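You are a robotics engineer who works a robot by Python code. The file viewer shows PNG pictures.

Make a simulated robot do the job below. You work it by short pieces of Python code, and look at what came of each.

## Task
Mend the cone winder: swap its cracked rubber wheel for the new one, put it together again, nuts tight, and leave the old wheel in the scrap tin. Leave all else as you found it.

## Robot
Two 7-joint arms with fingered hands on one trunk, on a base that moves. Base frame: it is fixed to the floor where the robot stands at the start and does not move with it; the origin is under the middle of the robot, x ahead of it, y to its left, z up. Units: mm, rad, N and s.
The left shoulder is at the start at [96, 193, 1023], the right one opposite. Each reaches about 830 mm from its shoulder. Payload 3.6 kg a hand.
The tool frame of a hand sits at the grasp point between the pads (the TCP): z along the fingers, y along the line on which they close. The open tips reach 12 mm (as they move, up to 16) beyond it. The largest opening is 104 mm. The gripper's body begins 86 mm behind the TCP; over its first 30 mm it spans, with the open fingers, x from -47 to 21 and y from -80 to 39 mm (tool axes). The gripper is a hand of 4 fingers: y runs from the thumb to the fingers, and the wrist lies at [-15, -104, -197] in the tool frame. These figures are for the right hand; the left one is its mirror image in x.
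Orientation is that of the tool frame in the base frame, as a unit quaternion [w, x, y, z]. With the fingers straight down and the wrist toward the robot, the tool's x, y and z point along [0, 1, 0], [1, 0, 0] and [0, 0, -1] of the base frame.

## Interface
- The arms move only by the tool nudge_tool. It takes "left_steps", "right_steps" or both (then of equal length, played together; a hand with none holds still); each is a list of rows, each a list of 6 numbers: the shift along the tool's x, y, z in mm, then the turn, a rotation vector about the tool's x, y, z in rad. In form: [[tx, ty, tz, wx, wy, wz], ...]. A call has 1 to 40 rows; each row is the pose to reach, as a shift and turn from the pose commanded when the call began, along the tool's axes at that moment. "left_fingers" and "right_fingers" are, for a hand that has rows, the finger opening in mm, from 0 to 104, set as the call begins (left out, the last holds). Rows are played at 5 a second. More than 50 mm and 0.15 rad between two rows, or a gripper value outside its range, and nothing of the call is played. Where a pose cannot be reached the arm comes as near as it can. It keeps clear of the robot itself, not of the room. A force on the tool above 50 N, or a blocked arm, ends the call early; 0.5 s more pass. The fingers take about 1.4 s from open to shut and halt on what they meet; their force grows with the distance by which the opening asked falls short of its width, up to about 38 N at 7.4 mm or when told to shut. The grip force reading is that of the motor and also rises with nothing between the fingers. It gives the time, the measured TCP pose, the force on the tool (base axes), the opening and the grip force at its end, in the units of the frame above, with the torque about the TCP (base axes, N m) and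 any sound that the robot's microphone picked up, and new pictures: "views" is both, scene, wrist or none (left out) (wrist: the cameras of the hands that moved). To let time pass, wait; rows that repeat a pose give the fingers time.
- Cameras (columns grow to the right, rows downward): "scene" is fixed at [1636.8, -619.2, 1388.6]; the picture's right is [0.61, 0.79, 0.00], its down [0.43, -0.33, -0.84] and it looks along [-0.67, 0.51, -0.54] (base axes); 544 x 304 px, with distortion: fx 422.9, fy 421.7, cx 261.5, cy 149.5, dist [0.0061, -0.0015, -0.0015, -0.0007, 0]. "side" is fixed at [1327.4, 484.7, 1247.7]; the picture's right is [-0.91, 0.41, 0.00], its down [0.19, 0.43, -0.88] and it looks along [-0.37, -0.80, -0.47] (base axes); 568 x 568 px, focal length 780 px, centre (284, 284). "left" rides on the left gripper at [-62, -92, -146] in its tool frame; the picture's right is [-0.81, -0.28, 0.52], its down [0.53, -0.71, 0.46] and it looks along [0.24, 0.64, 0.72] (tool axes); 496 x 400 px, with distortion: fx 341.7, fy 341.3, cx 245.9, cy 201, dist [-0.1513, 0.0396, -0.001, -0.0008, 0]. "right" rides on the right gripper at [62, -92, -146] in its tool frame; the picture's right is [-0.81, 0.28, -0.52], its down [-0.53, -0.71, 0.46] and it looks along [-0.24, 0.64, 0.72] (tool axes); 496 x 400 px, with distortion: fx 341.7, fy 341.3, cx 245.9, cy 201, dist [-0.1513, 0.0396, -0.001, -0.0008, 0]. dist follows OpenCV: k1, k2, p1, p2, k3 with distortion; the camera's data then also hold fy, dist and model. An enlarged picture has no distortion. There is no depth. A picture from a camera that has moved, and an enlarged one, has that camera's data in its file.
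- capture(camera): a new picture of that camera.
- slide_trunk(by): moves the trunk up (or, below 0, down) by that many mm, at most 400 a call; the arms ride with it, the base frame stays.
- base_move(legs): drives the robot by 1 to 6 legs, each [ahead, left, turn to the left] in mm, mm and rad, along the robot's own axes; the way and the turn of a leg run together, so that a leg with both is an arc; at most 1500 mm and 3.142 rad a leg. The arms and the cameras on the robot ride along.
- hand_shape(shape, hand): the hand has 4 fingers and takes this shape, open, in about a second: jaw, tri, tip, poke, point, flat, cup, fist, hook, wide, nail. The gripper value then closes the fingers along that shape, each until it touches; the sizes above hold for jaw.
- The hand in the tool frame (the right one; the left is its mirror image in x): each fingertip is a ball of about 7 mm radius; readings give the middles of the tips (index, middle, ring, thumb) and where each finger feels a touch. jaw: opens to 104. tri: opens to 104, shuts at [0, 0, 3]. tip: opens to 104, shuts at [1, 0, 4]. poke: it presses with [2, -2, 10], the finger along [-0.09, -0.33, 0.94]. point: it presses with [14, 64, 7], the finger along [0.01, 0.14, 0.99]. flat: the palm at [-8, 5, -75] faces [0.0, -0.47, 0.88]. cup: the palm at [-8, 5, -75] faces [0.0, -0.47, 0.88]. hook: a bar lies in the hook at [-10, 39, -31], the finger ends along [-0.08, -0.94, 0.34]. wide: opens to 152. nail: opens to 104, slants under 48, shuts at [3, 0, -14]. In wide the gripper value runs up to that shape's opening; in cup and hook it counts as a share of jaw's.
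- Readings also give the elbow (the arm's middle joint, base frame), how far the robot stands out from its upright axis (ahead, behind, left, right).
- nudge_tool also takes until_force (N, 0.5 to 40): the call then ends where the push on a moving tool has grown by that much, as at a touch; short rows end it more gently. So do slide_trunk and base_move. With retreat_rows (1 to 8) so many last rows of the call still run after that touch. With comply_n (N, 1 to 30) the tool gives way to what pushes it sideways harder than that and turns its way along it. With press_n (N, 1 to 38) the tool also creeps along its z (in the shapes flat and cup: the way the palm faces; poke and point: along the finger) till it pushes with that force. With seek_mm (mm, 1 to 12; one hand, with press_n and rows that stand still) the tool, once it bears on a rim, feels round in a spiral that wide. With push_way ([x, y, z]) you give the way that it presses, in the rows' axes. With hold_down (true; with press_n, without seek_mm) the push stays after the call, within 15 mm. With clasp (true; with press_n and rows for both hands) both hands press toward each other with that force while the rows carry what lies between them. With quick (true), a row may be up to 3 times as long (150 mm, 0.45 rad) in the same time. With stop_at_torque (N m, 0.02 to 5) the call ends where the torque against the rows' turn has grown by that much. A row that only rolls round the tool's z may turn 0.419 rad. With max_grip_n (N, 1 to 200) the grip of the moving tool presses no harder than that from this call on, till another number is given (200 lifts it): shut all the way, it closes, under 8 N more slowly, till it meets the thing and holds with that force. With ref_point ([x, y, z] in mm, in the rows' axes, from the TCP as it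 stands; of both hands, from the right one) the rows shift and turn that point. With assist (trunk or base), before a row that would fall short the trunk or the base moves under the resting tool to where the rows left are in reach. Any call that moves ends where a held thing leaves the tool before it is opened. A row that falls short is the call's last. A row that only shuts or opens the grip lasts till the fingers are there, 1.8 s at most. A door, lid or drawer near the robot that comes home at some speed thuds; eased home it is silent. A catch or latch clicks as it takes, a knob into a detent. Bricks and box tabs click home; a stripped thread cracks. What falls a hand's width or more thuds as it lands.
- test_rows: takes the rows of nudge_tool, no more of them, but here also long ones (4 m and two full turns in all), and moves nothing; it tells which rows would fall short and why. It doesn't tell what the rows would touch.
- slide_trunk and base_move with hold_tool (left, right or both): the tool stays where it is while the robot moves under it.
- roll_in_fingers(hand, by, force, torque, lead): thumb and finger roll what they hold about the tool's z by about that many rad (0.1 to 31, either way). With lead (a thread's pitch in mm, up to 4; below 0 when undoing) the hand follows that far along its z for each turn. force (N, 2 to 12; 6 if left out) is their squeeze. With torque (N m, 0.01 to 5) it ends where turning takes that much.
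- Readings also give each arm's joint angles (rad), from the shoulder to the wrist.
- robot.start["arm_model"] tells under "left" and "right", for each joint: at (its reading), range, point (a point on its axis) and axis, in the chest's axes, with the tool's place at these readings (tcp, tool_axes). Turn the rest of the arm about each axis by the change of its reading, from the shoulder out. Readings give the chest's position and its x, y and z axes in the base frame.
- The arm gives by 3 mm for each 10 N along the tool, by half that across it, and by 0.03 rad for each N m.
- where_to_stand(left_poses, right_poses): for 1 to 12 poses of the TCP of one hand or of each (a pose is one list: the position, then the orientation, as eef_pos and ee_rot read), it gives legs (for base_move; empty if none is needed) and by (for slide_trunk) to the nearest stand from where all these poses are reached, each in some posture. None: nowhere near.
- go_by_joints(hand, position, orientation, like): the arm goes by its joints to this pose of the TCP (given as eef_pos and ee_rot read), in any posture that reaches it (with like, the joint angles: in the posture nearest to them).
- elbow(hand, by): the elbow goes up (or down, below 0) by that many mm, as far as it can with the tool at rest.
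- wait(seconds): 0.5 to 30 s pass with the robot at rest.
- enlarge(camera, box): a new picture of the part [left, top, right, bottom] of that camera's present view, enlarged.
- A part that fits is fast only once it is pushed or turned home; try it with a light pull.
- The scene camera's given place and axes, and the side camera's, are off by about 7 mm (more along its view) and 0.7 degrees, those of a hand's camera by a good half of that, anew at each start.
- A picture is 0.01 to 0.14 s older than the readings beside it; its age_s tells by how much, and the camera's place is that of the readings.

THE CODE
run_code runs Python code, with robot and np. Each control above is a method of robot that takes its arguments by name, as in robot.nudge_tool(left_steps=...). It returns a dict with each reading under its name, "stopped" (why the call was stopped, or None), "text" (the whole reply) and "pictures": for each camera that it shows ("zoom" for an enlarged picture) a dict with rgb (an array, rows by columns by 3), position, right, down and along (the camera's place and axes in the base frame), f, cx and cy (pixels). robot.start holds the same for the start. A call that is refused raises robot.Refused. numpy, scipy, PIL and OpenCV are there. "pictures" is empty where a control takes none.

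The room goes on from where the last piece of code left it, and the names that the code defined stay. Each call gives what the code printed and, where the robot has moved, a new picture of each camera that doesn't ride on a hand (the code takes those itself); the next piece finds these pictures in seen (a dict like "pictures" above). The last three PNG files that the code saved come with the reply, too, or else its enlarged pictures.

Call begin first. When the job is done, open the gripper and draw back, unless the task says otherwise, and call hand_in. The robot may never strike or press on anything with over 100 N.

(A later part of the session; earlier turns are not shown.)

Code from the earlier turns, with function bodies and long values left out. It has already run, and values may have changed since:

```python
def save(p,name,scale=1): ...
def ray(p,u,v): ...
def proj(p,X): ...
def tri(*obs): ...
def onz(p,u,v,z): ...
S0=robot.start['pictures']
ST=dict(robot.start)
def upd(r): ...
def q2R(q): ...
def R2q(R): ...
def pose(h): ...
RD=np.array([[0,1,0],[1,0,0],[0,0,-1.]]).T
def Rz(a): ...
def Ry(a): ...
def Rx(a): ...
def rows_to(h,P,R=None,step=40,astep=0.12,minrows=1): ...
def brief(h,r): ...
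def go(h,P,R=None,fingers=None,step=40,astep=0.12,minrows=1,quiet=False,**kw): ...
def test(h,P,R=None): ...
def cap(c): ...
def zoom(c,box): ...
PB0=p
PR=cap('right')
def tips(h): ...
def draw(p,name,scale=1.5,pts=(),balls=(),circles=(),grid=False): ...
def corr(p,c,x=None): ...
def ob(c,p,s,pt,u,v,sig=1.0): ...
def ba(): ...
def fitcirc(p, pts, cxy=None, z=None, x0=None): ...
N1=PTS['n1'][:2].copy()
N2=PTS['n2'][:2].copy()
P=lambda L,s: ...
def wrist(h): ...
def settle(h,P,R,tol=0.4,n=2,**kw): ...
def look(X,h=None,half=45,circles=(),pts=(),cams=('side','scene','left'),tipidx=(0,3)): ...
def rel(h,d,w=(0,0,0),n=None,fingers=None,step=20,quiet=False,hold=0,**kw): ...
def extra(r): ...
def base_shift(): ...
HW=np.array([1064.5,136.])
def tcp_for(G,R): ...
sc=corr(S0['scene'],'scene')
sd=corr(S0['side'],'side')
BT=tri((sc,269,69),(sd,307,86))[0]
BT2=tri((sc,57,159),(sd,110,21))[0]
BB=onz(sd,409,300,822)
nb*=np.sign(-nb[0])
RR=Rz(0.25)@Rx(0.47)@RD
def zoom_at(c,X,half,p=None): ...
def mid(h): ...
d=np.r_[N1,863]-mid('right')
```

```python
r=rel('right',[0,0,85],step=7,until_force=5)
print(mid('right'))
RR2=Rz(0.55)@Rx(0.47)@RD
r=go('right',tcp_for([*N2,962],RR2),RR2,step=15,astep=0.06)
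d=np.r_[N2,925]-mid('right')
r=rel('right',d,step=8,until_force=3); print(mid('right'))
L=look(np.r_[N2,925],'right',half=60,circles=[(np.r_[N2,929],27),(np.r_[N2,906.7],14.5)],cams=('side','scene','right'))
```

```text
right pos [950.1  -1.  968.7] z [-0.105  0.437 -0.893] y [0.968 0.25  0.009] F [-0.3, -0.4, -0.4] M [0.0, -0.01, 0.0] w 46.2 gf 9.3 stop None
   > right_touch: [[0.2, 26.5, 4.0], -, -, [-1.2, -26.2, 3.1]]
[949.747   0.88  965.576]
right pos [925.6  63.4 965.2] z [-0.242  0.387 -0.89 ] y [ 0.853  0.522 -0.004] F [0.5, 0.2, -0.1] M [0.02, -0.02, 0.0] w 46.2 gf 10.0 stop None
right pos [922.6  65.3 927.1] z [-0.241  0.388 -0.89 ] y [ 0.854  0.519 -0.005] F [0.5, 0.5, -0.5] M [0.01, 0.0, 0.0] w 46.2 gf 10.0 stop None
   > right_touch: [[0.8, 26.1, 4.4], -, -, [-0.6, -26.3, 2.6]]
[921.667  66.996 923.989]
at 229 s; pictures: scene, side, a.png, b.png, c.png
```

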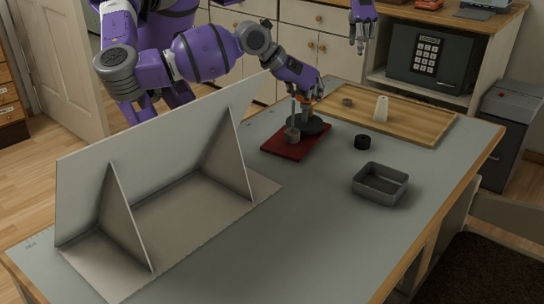

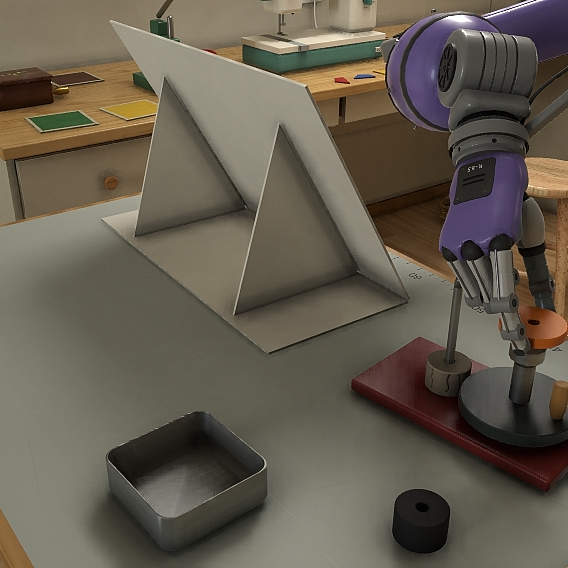

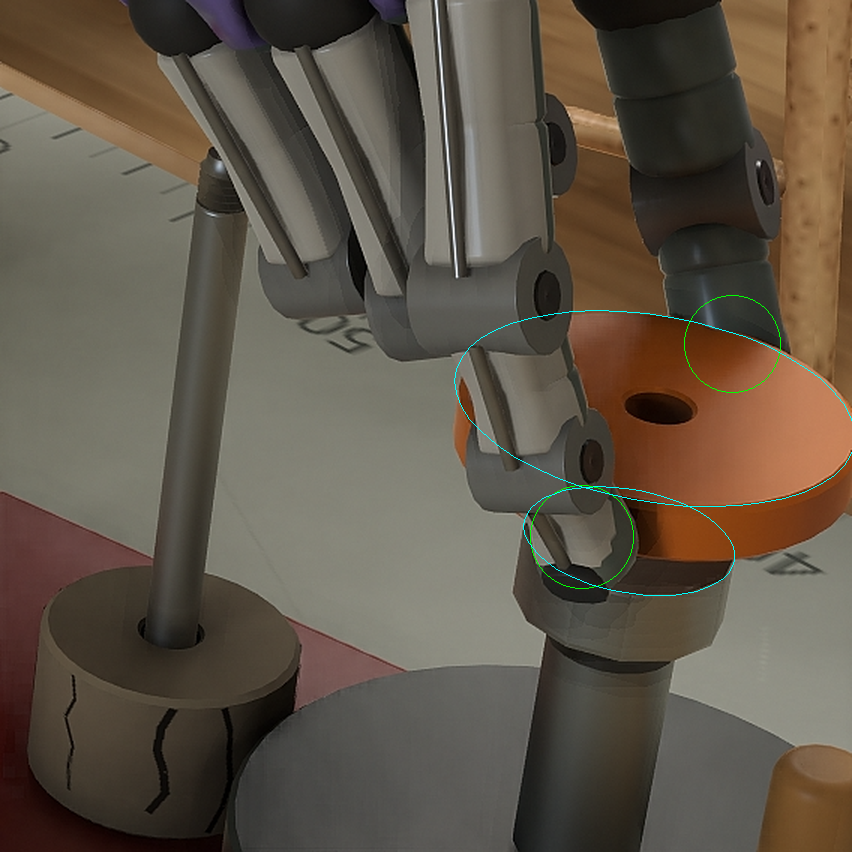

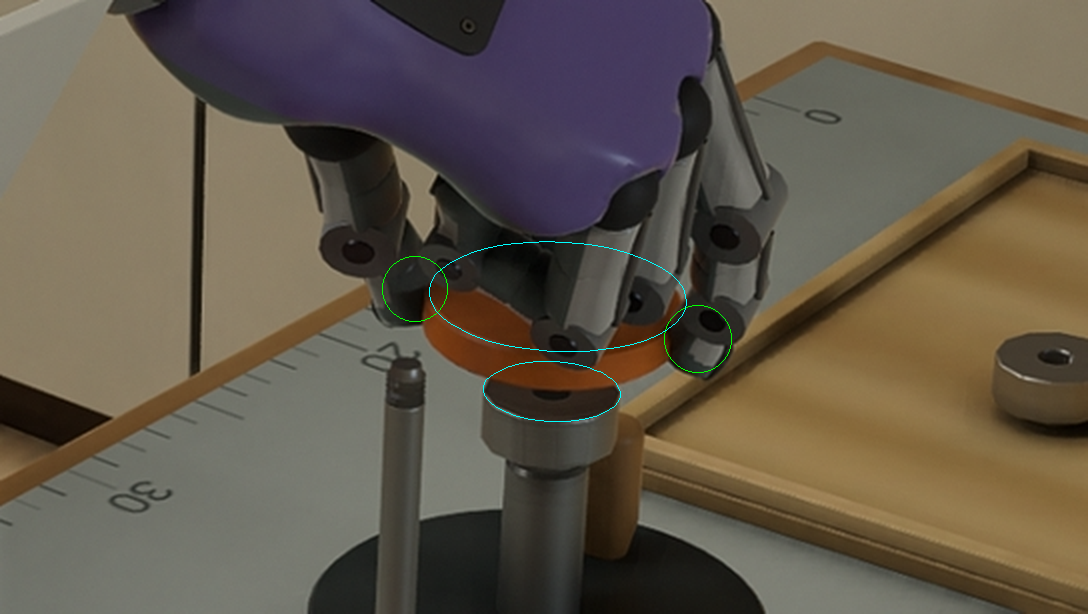

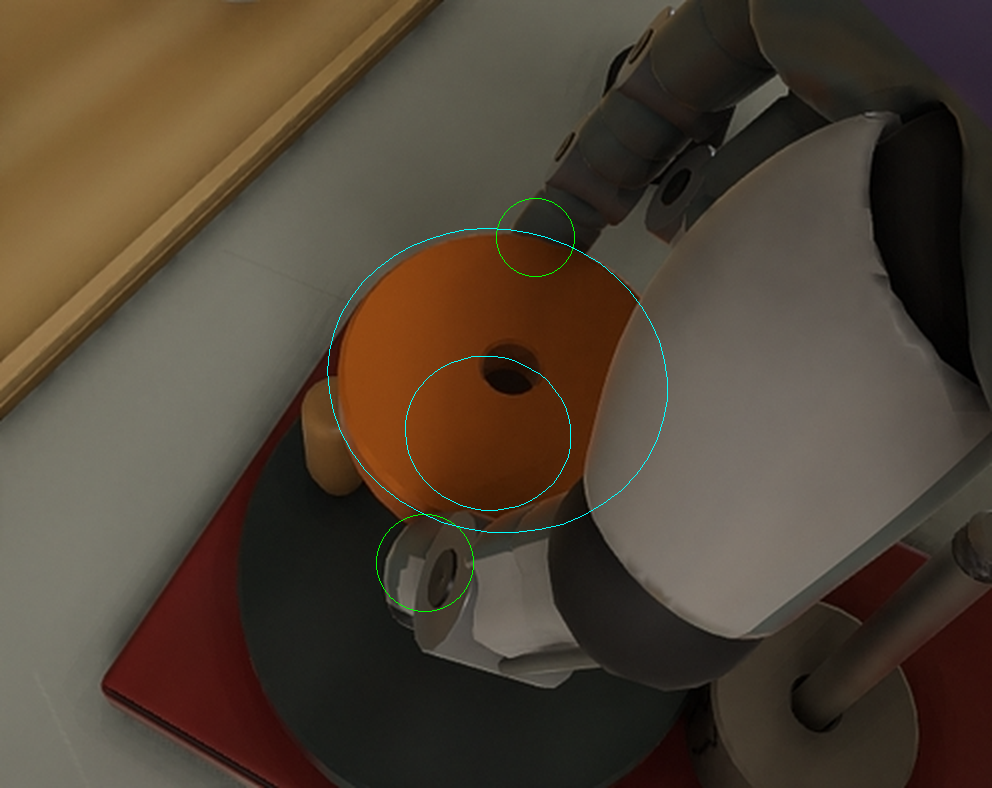

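```python
r=rel('right',[0.8,0.8,-8],step=4,until_force=2)
r=rel('right',[0,0,-12],n=12,until_force=1.8)
DP=pose('right')[0].copy(); print(mid('right'))
if r['stopped']:
    r=rel('right',[0,0,0],fingers=72,hold=2)
    r=rel('right',[0,0,50],step=10)
L=look(np.r_[N2,915],'right',half=60,circles=[(np.r_[N2,914.7],27)],cams=('side','scene','right'))
```

```text
right pos [924.4  66.  918.7] z [-0.24   0.387 -0.89 ] y [ 0.855  0.519 -0.004] F [-0.3, -0.2, -0.2] M [0.0, 0.01, 0.0] w 46.2 gf 10.2 stop None
   > right_touch: [[-0.4, 26.1, 4.2], -, -, [-0.8, -26.1, 3.0]]
right pos [923.4  66.8 914.7] z [-0.241  0.389 -0.889] y [ 0.854  0.521 -0.003] F [-0.3, -0.4, 1.2] M [-0.01, 0.0, 0.01] w 46.4 gf 9.5 stop stopped in row 8 (right hand): the force on the tool changed by as much as was asked; the commanded pose now lies on the row's line, as far along as the tool got
   > right_touch: [[-0.4, 25.8, 3.9], -, -, [-1.1, -25.3, 2.8]]
   > stopped in row 8 (right hand): the force on the tool changed by as much as was asked; the commanded pose now lies on the row's line, as far along as the tool got
[922.469  68.502 911.592]
right pos [923.5  66.9 914.4] z [-0.241  0.388 -0.89 ] y [ 0.854  0.519 -0.005] F [0.0, -0.2, -0.6] M [-0.03, 0.03, 0.0] w 73.1 gf 0.2 stop None
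   > left_mean force: [0.02, 0.14, 0.01]
   > right_mean force: [0.09, 0.09, 0.35]
right pos [923.4  65.7 964.8] z [-0.241  0.388 -0.89 ] y [ 0.854  0.519 -0.005] F [-0.1, -0.3, -0.5] M [-0.01, -0.01, 0.0] w 73.1 gf 0.1 stop None
at 235 s; pictures: scene, side, a.png, b.png, c.png
```

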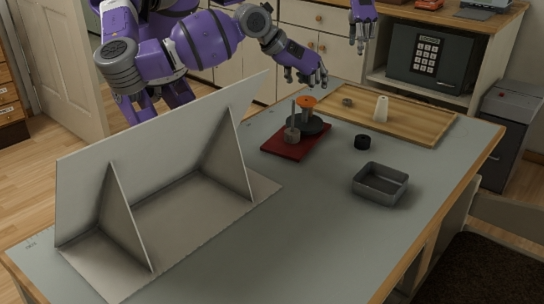

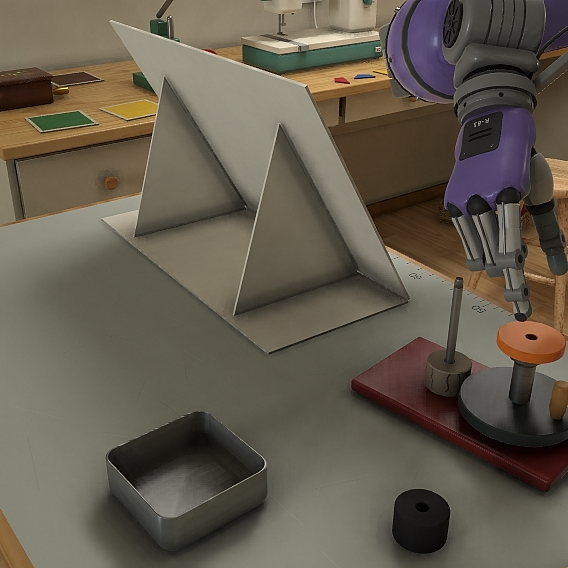

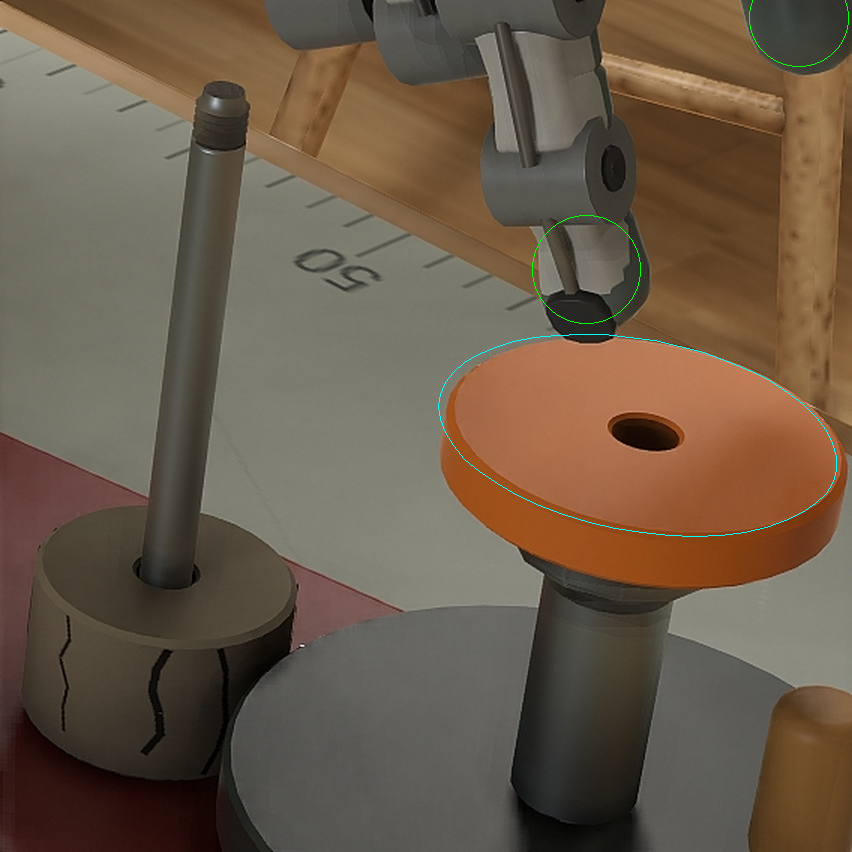

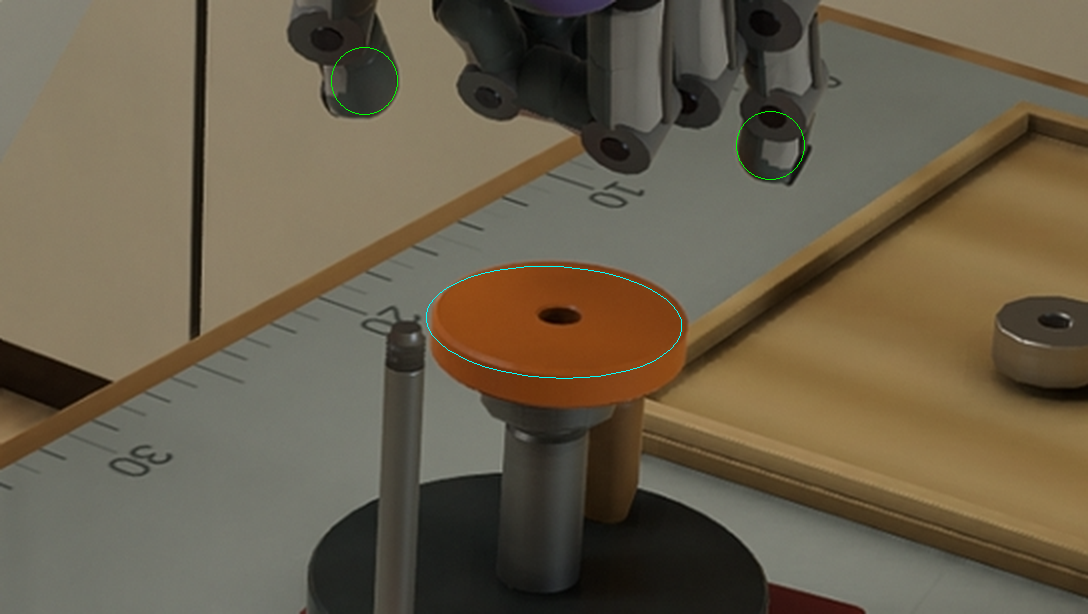

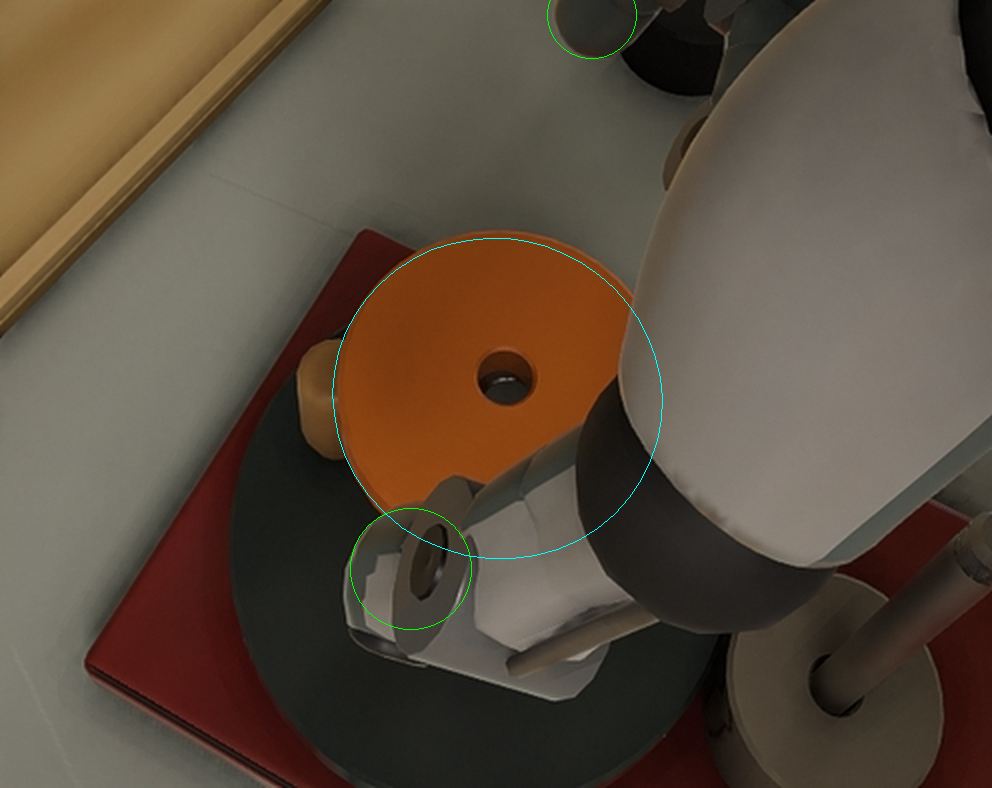

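```python
r=go('right',tcp_for([*N1,968],RR),RR,step=20,astep=0.06,fingers=60)
r=rel('right',np.r_[N1,900]-mid('right'),step=10,until_force=3)
r=rel('right',np.r_[N1,865]-mid('right'),step=7,until_force=3)
d=np.r_[N1,850]-mid('right'); d[:2]*=0.5
r=rel('right',d,step=4,until_force=3); print(mid('right'))
print('wrist',wrist('right'),(wrist('right')-BT)@nb)
L=look(np.r_[N1,860],'right',half=55,circles=[(np.r_[N1,858.5],20)],cams=('side','scene','right'))
```

```text
right pos [949.8  -0.2 970.1] z [-0.111  0.441 -0.891] y [0.968 0.249 0.002] F [0.2, 0.6, 0.9] M [0.0, -0.05, -0.04] w 59.9 gf 0.1 stop None
right pos [951.6  -2.  904. ] z [-0.113  0.439 -0.891] y [0.967 0.253 0.002] F [0.3, 0.2, 0.7] M [0.02, 0.02, 0.01] w 59.9 gf 0.1 stop None
right pos [951.7  -1.2 868.6] z [-0.113  0.439 -0.891] y [0.967 0.253 0.002] F [-0.5, -0.6, -0.5] M [-0.01, 0.01, 0.0] w 59.9 gf 0.1 stop None
right pos [949.8  -0.4 852.9] z [-0.113  0.439 -0.891] y [0.967 0.253 0.002] F [-1.5, 0.1, -0.8] M [0.01, 0.0, 0.04] w 59.9 gf 0.1 stop None
[948.538   0.887 849.6  ]
wrist [ 875. -126. 1022.] 100.22095601718252
at 243 s; pictures: scene, side, a.png, b.png, c.png
```

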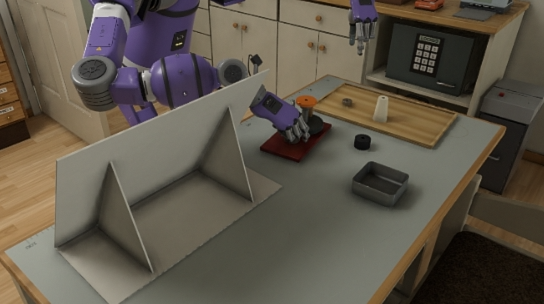

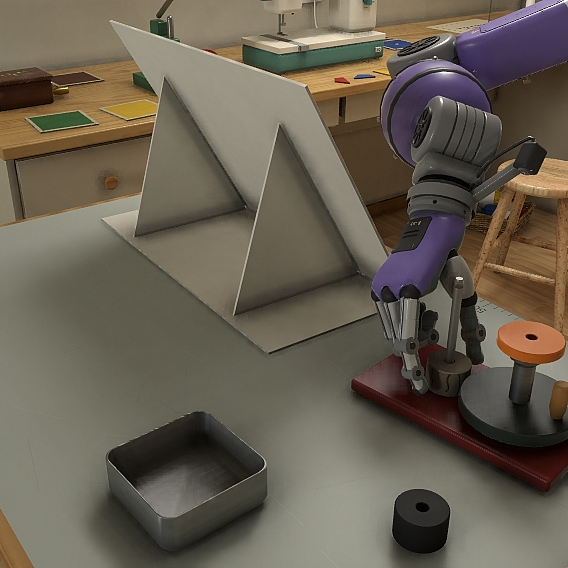

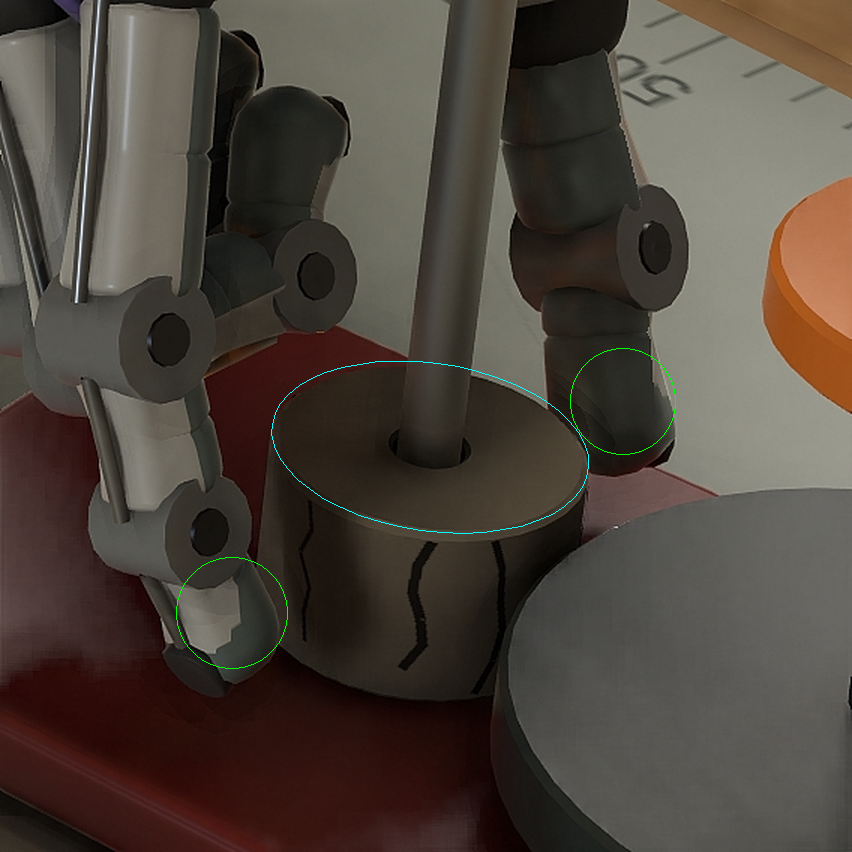

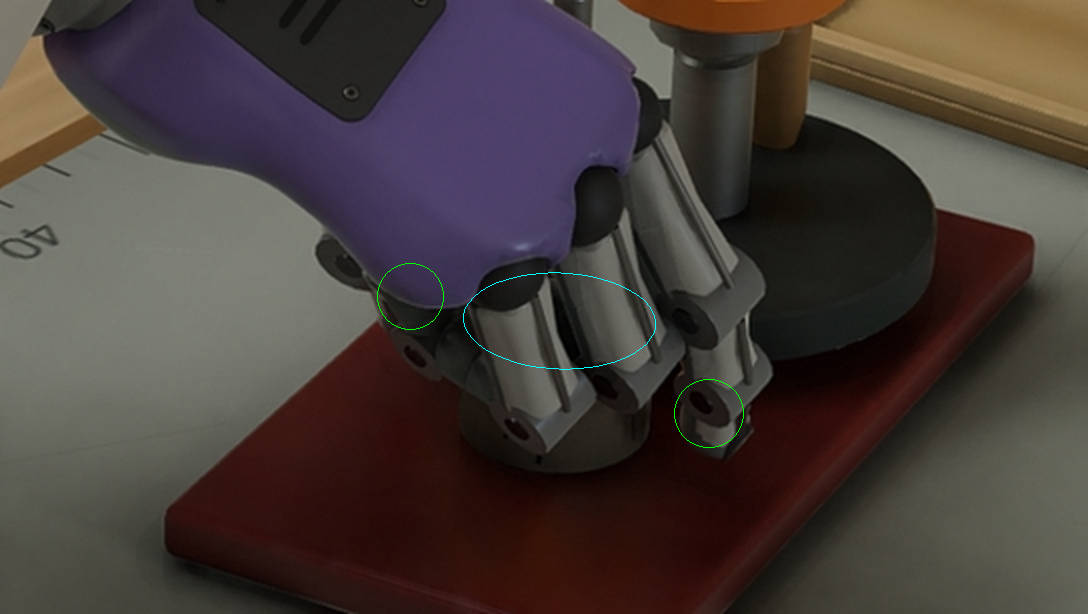

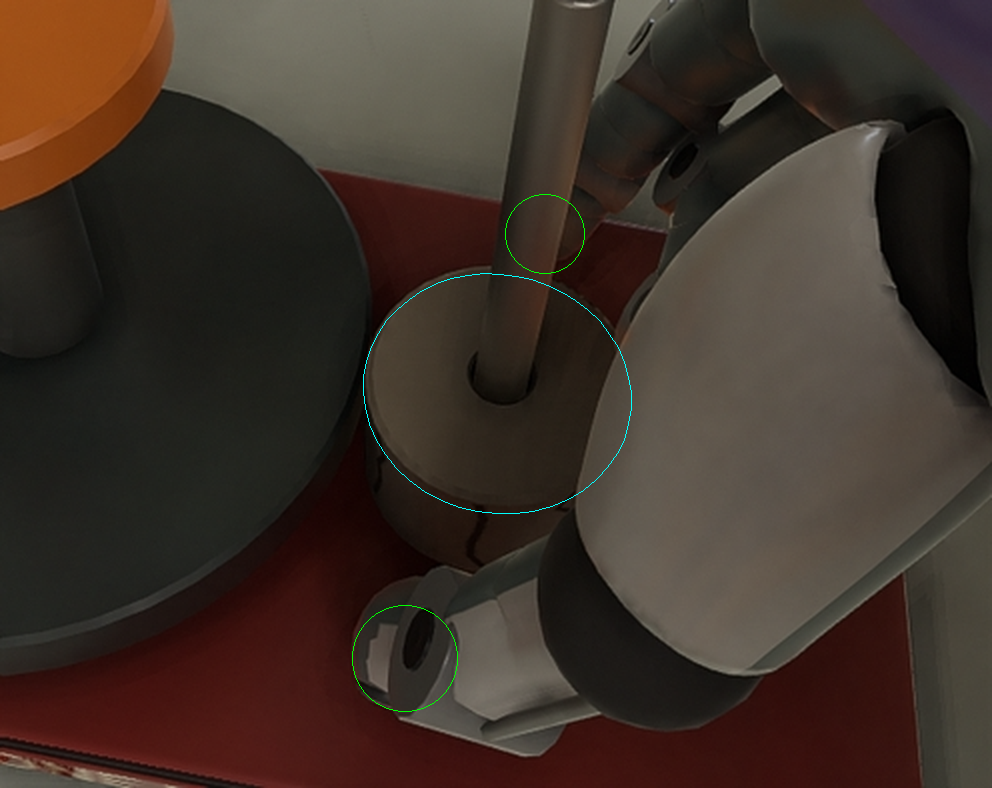

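```python
r=rel('right',[0,0,0],fingers=0,max_grip_n=12,hold=3)
OG=pose('right')[0].copy(); print(mid('right'))
r=rel('right',[0,0,25],step=4,until_force=6)
if not r['stopped']: r=rel('right',[0,0,105],step=7,until_force=6)
L=look(np.r_[N1,960],'right',half=55,circles=[(np.r_[N1,988.5],20)],cams=('side','scene','right'))
print(base_shift())
```

```text
right pos [949.8  -0.4 852.9] z [-0.113  0.439 -0.891] y [0.967 0.253 0.002] F [0.2, -0.3, 0.6] M [-0.01, -0.06, -0.01] w 33.1 gf 12.2 stop None
   > left_mean force: [0.0, 0.09, 0.08]
   > right_mean force: [0.05, -0.15, 0.07]
   > right_touch: [[1.1, 18.7, 3.5], -, -, [-1.3, -20.3, 2.8]]
[947.127   1.139 849.959]
right pos [951.8  -1.2 879.4] z [-0.112  0.44  -0.891] y [0.967 0.253 0.003] F [-0.2, 1.7, -0.5] M [-0.02, 0.01, 0.02] w 32.8 gf 12.1 stop None
   > right_touch: [[0.8, 18.6, 4.4], -, -, [0.2, -21.1, 3.3]]
right pos [950.5  -2.  982.9] z [-0.113  0.439 -0.891] y [0.967 0.253 0.002] F [-0.6, 0.1, -0.6] M [-0.01, -0.03, 0.0] w 31.6 gf 12.1 stop None
   > right_touch: [[1.2, 17.5, 4.3], -, -, [-0.1, -21.5, 2.5]]
(np.float64(54.4), np.float64(261.3))
at 252 s; pictures: scene, side, a.png, b.png, c.png
```

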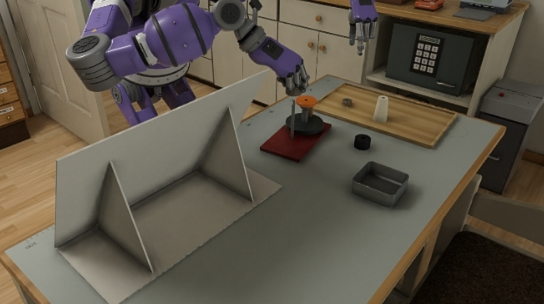

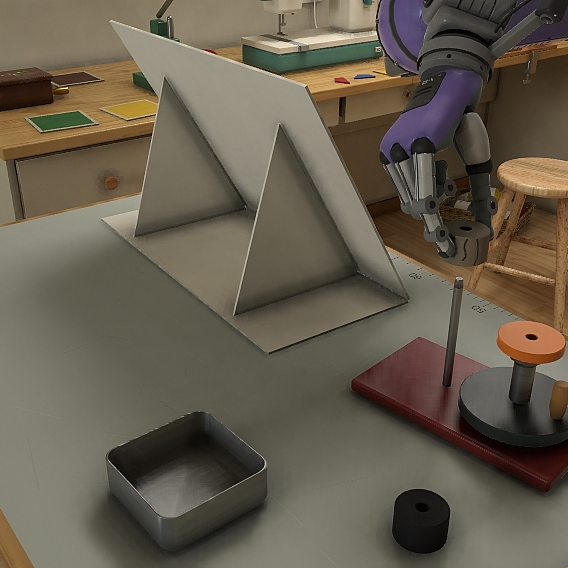

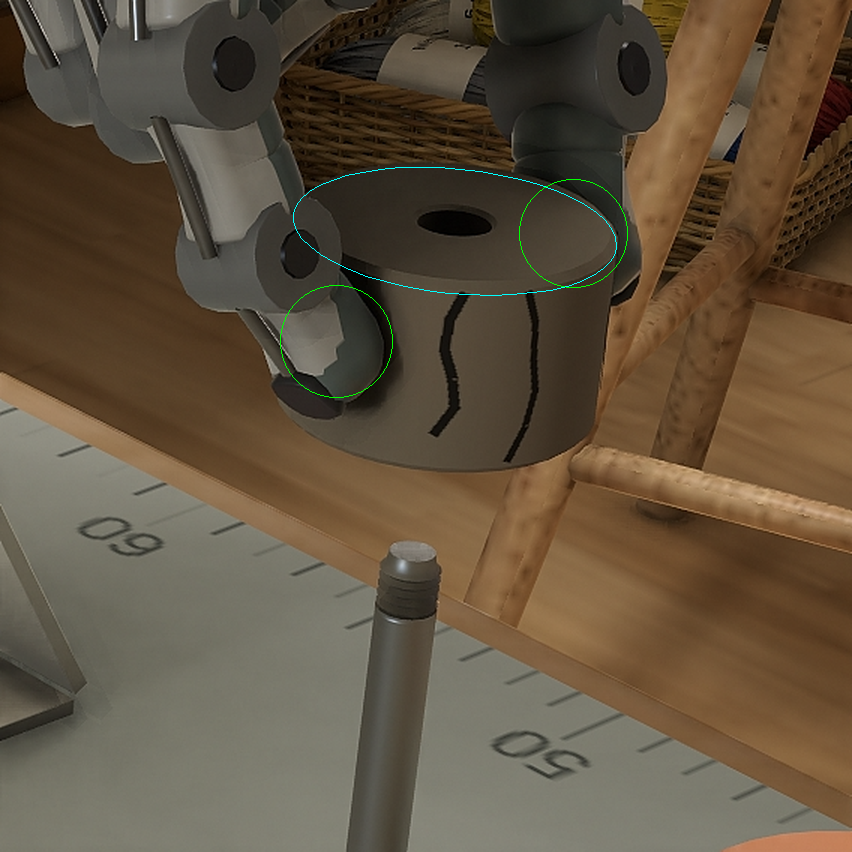

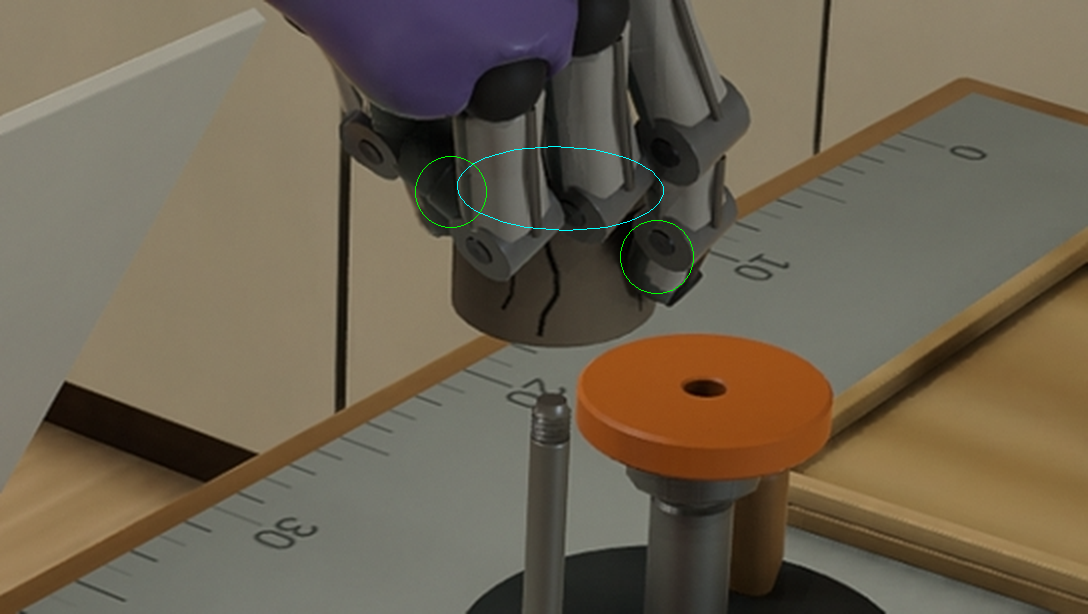

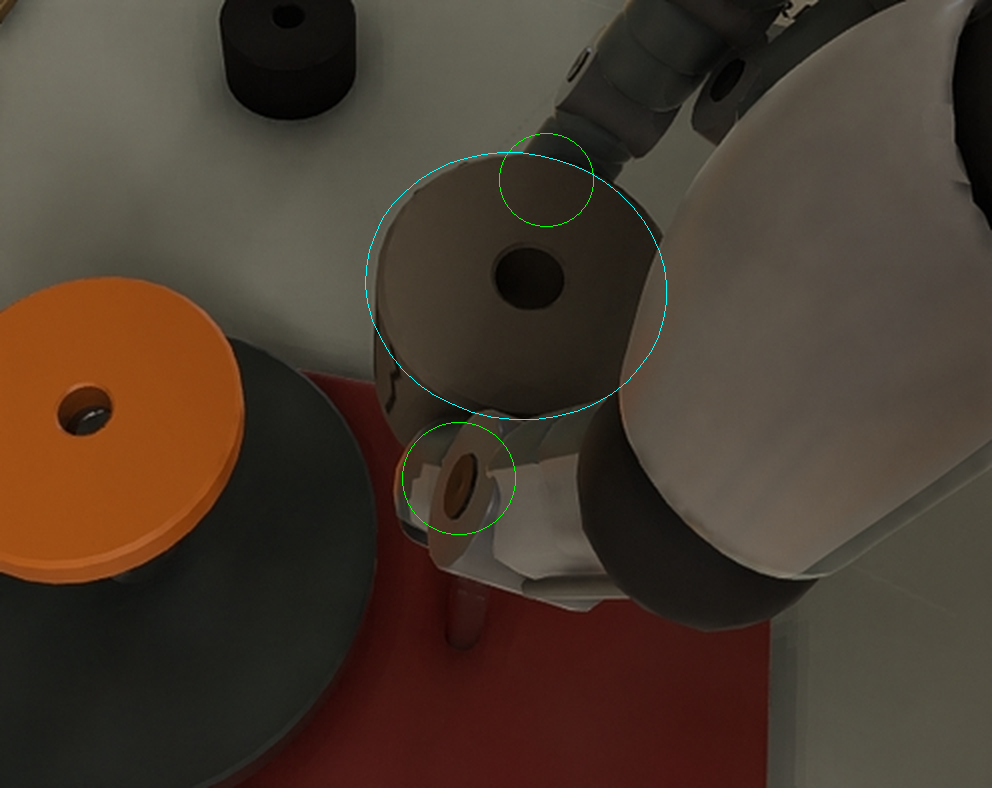

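```python
OW=np.array([838.,-15.])
pr=corr(PR,'right')
print('edge',onz(pr,0,385,819),onz(pr,40,398,819), onz(corr(PB0,'right'),0,186,819),onz(corr(PB0,'right'),100,228,819))
test('right',tcp_for([*OW,975],RR),RR); test('right',tcp_for([*OW,836],RR),RR)
draw(corr(zoom('scene',[200,80,340,170]),'scene'),'a.png',2,circles=[(np.r_[OW,819],20),(np.r_[OW,819],45)]);
```

```text
edge [783.9 -55.5 819. ] [797.  -94.9 819. ] [785.3 -78.2 819. ] [ 824.6 -229.8  819. ]
every row is in reach
right fingertips at the last pose, as now bent (base frame): [[860.0, -7.0, 976.0], [846.0, -49.0, 1027.0], [848.0, -67.0, 1026.0], [814.0, -19.0, 976.0]]
every row is in reach
right fingertips at the last pose, as now bent (base frame): [[860.0, -7.0, 837.0], [846.0, -49.0, 888.0], [848.0, -67.0, 887.0], [814.0, -19.0, 837.0]]
at 252 s; pictures: scene, side, a.png
```

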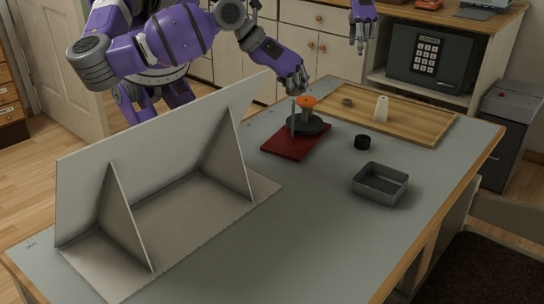

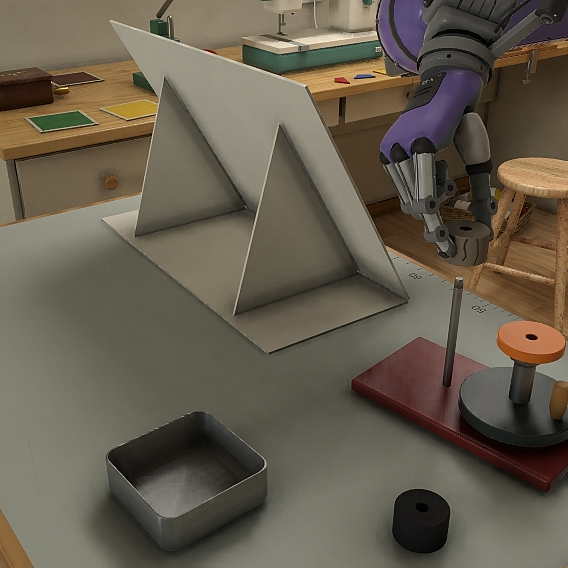

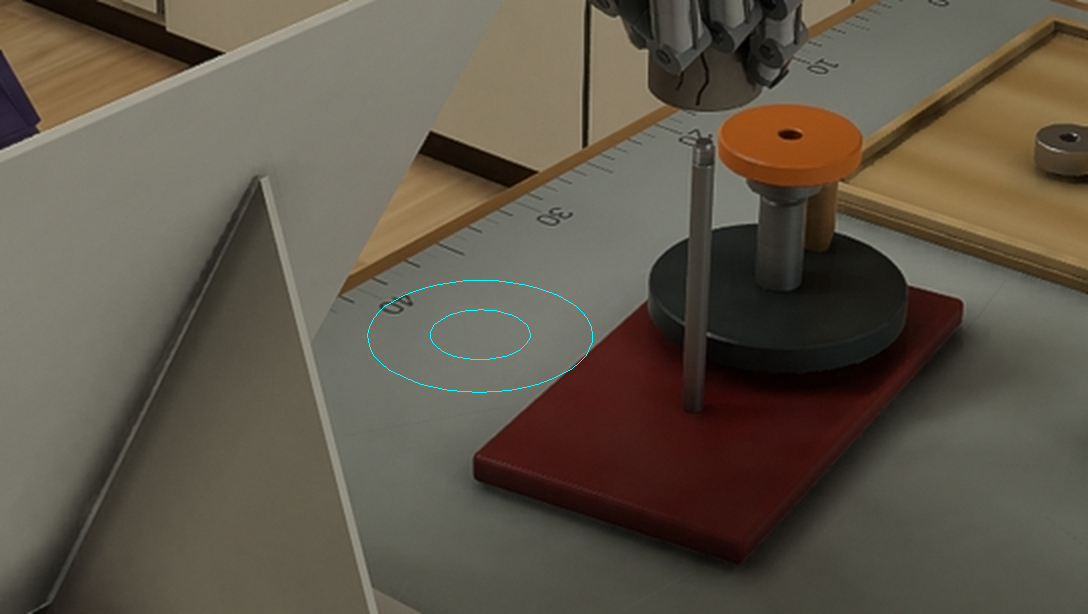

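```python
r=go('right',tcp_for([*OW,975],RR),RR,step=20)
r=rel('right',np.r_[OW,850]-mid('right'),step=15,until_force=4)
r=rel('right',[0,0,-20],n=14,until_force=2)
OWP=pose('right')[0].copy(); print(mid('right'))
if r['stopped']:
    r=rel('right',[0,0,0],fingers=60,hold=2)
    r=rel('right',[0,0,60],step=12)
L=look(np.r_[OW,840],'right',half=60,circles=[(np.r_[OW,845.5],20)],cams=('side','scene','right'))
```

```text
right pos [840.9 -14.3 980.2] z [-0.108  0.441 -0.891] y [0.969 0.247 0.005] F [0.0, 0.2, -0.1] M [-0.01, -0.01, -0.02] w 31.6 gf 11.7 stop None
right pos [840.6 -19.3 850.7] z [-0.106  0.443 -0.89 ] y [0.97  0.243 0.005] F [-0.4, -0.2, -1.0] M [-0.03, -0.01, 0.03] w 32.1 gf 12.1 stop None
   > right_touch: [[1.6, 18.0, 4.9], -, -, [-0.3, -21.1, 3.2]]
right pos [838.9 -19.2 838.6] z [-0.106  0.443 -0.89 ] y [0.97  0.243 0.005] F [-0.3, 0.8, 0.9] M [0.03, 0.02, 0.0] w 32.5 gf 11.8 stop stopped in row 11 (right hand): the force on the tool changed by as much as was asked; the commanded pose now lies on the row's line, as far along as the tool got
   > right_touch: [[1.6, 18.1, 3.6], -, -, [0.4, -20.7, 3.3]]
   > stopped in row 11 (right hand): the force on the tool changed by as much as was asked; the commanded pose now lies on the row's line, as far along as the tool got
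[836.24  -16.752 835.866]
right pos [838.9 -19.1 838.4] z [-0.106  0.443 -0.89 ] y [0.97  0.243 0.005] F [0.6, 0.3, 0.4] M [-0.02, 0.0, -0.04] w 63.1 gf 0.1 stop None
   > left_mean force: [0.01, -0.14, -0.01]
   > right_mean force: [-0.03, -0.08, 0.18]
right pos [840.1 -17.9 897.8] z [-0.109  0.443 -0.89 ] y [0.97  0.242 0.002] F [-0.7, 0.0, -0.3] M [0.01, 0.01, 0.01] w 63.1 gf 0.1 stop None
at 265 s; pictures: scene, side, a.png, b.png, c.png
```

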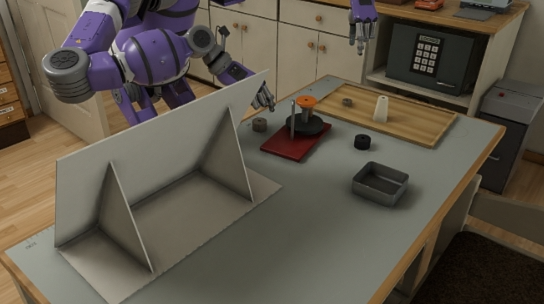

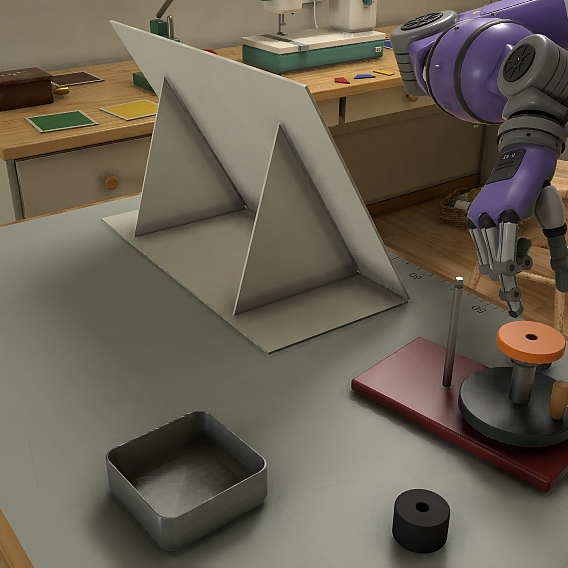

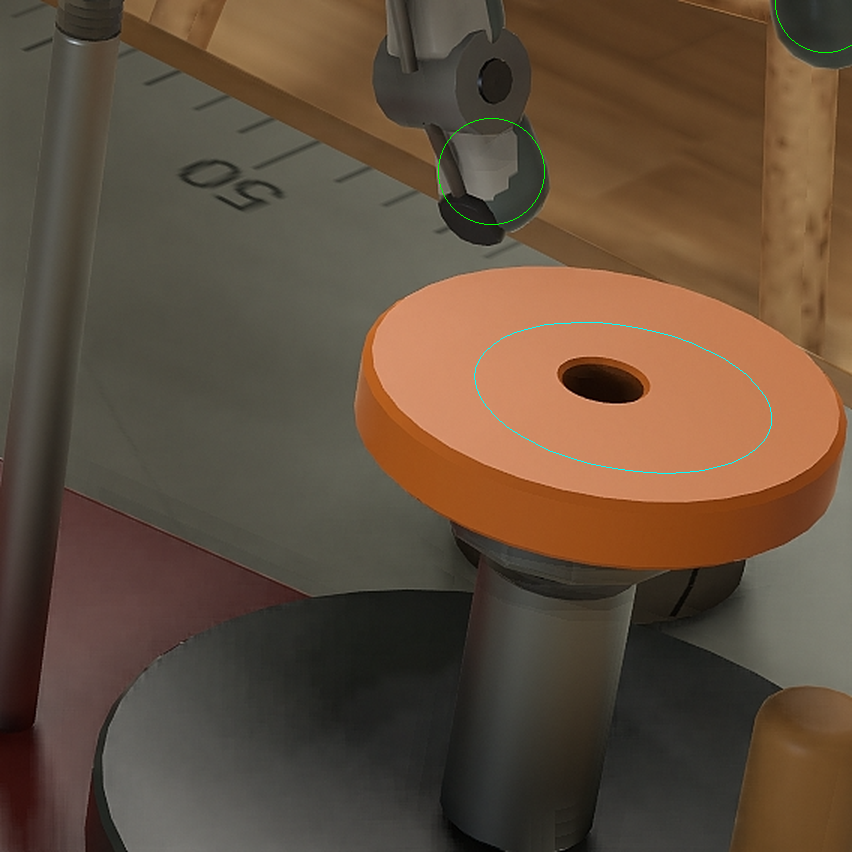

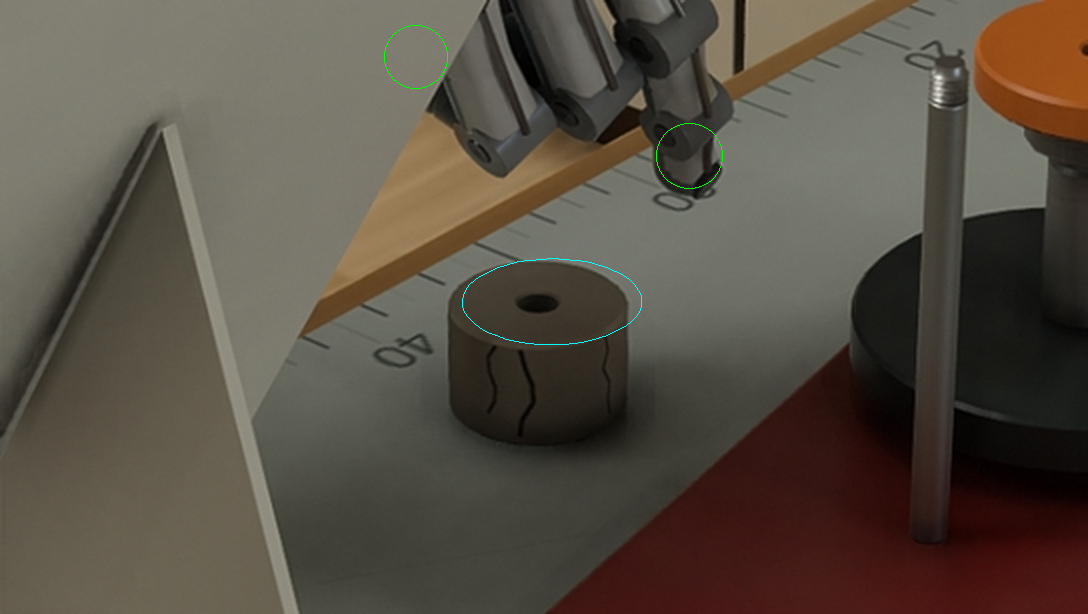

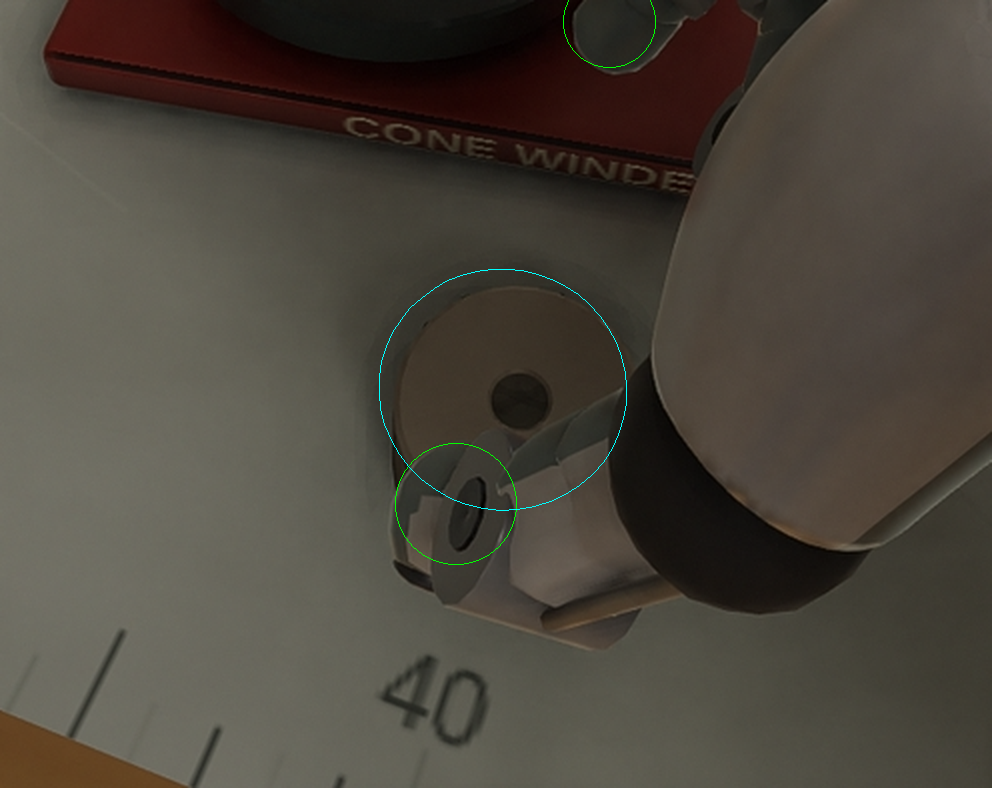

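```python
OW=np.array([836.5,-17.5])
def segd(A,B,P):
    t=np.clip((P-A)@(B-A)/((B-A)@(B-A)),0,1); return np.linalg.norm(A+t*(B-A)-P),t
def clear(h='right'):
    W=wrist(h).astype(float); E=np.array(ST[h+'_elbow'])
    ds=segd(W,E,np.r_[N1,942.5])
    db=min((segd(W,E,BB+(BT-BB)*s) for s in np.linspace(0,1,40)),key=lambda x:x[0])
    print('wrist',W,'elbow',E,'spindle %.0f t%.2f'%ds,'board edge %.0f t%.2f'%db,'elbow-plane %.0f'%((E-BT)@nb))
r=rel('right',[0,0,90],step=20)
r=go('right',tcp_for([960,80,990],RR),RR,step=25); clear()
r=go('right',tcp_for([*HW,975],RR),RR,step=25); clear()
r=rel('right',np.r_[HW,890]-mid('right'),step=12,until_force=4); clear()
save(zoom('side',[300,100,568,400]),'a.png',1.6); save(zoom('scene',[170,0,400,170]),'b.png',2)
```

```text
right pos [837.1 -17.  988.3] z [-0.106  0.443 -0.89 ] y [0.97  0.243 0.005] F [-0.2, -0.2, 0.3] M [-0.01, 0.0, -0.01] w 63.1 gf 0.1 stop None
right pos [961.2  77.6 991.5] z [-0.116  0.436 -0.892] y [ 0.97   0.244 -0.007] F [-0.1, 0.1, 0.3] M [-0.01, 0.0, 0.02] w 63.1 gf 0.1 stop None
wrist [ 886.  -47. 1161.] elbow [ 797.4 -304.8 1071.4] spindle 232 t0.02 board edge 176 t0.29 elbow-plane 221
right pos [1068.4  135.   980.1] z [-0.116  0.433 -0.894] y [ 0.966  0.257 -0.001] F [-0.4, -0.6, -0.2] M [-0.01, 0.0, 0.02] w 63.1 gf 0.1 stop None
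wrist [ 994.   10. 1150.] elbow [ 815.5 -208.7 1084.7] spindle 196 t0.28 board edge 132 t0.38 elbow-plane 196
right pos [1063.1  133.9  892.1] z [-0.111  0.436 -0.893] y [0.967 0.254 0.004] F [-1.0, -0.4, -0.4] M [-0.01, -0.04, -0.02] w 63.1 gf 0.0 stop None
wrist [ 988.    9. 1061.] elbow [ 805.  -215.8 1041.6] spindle 119 t0.13 board edge 110 t0.41 elbow-plane 185
at 274 s; pictures: scene, side, a.png, b.png
```

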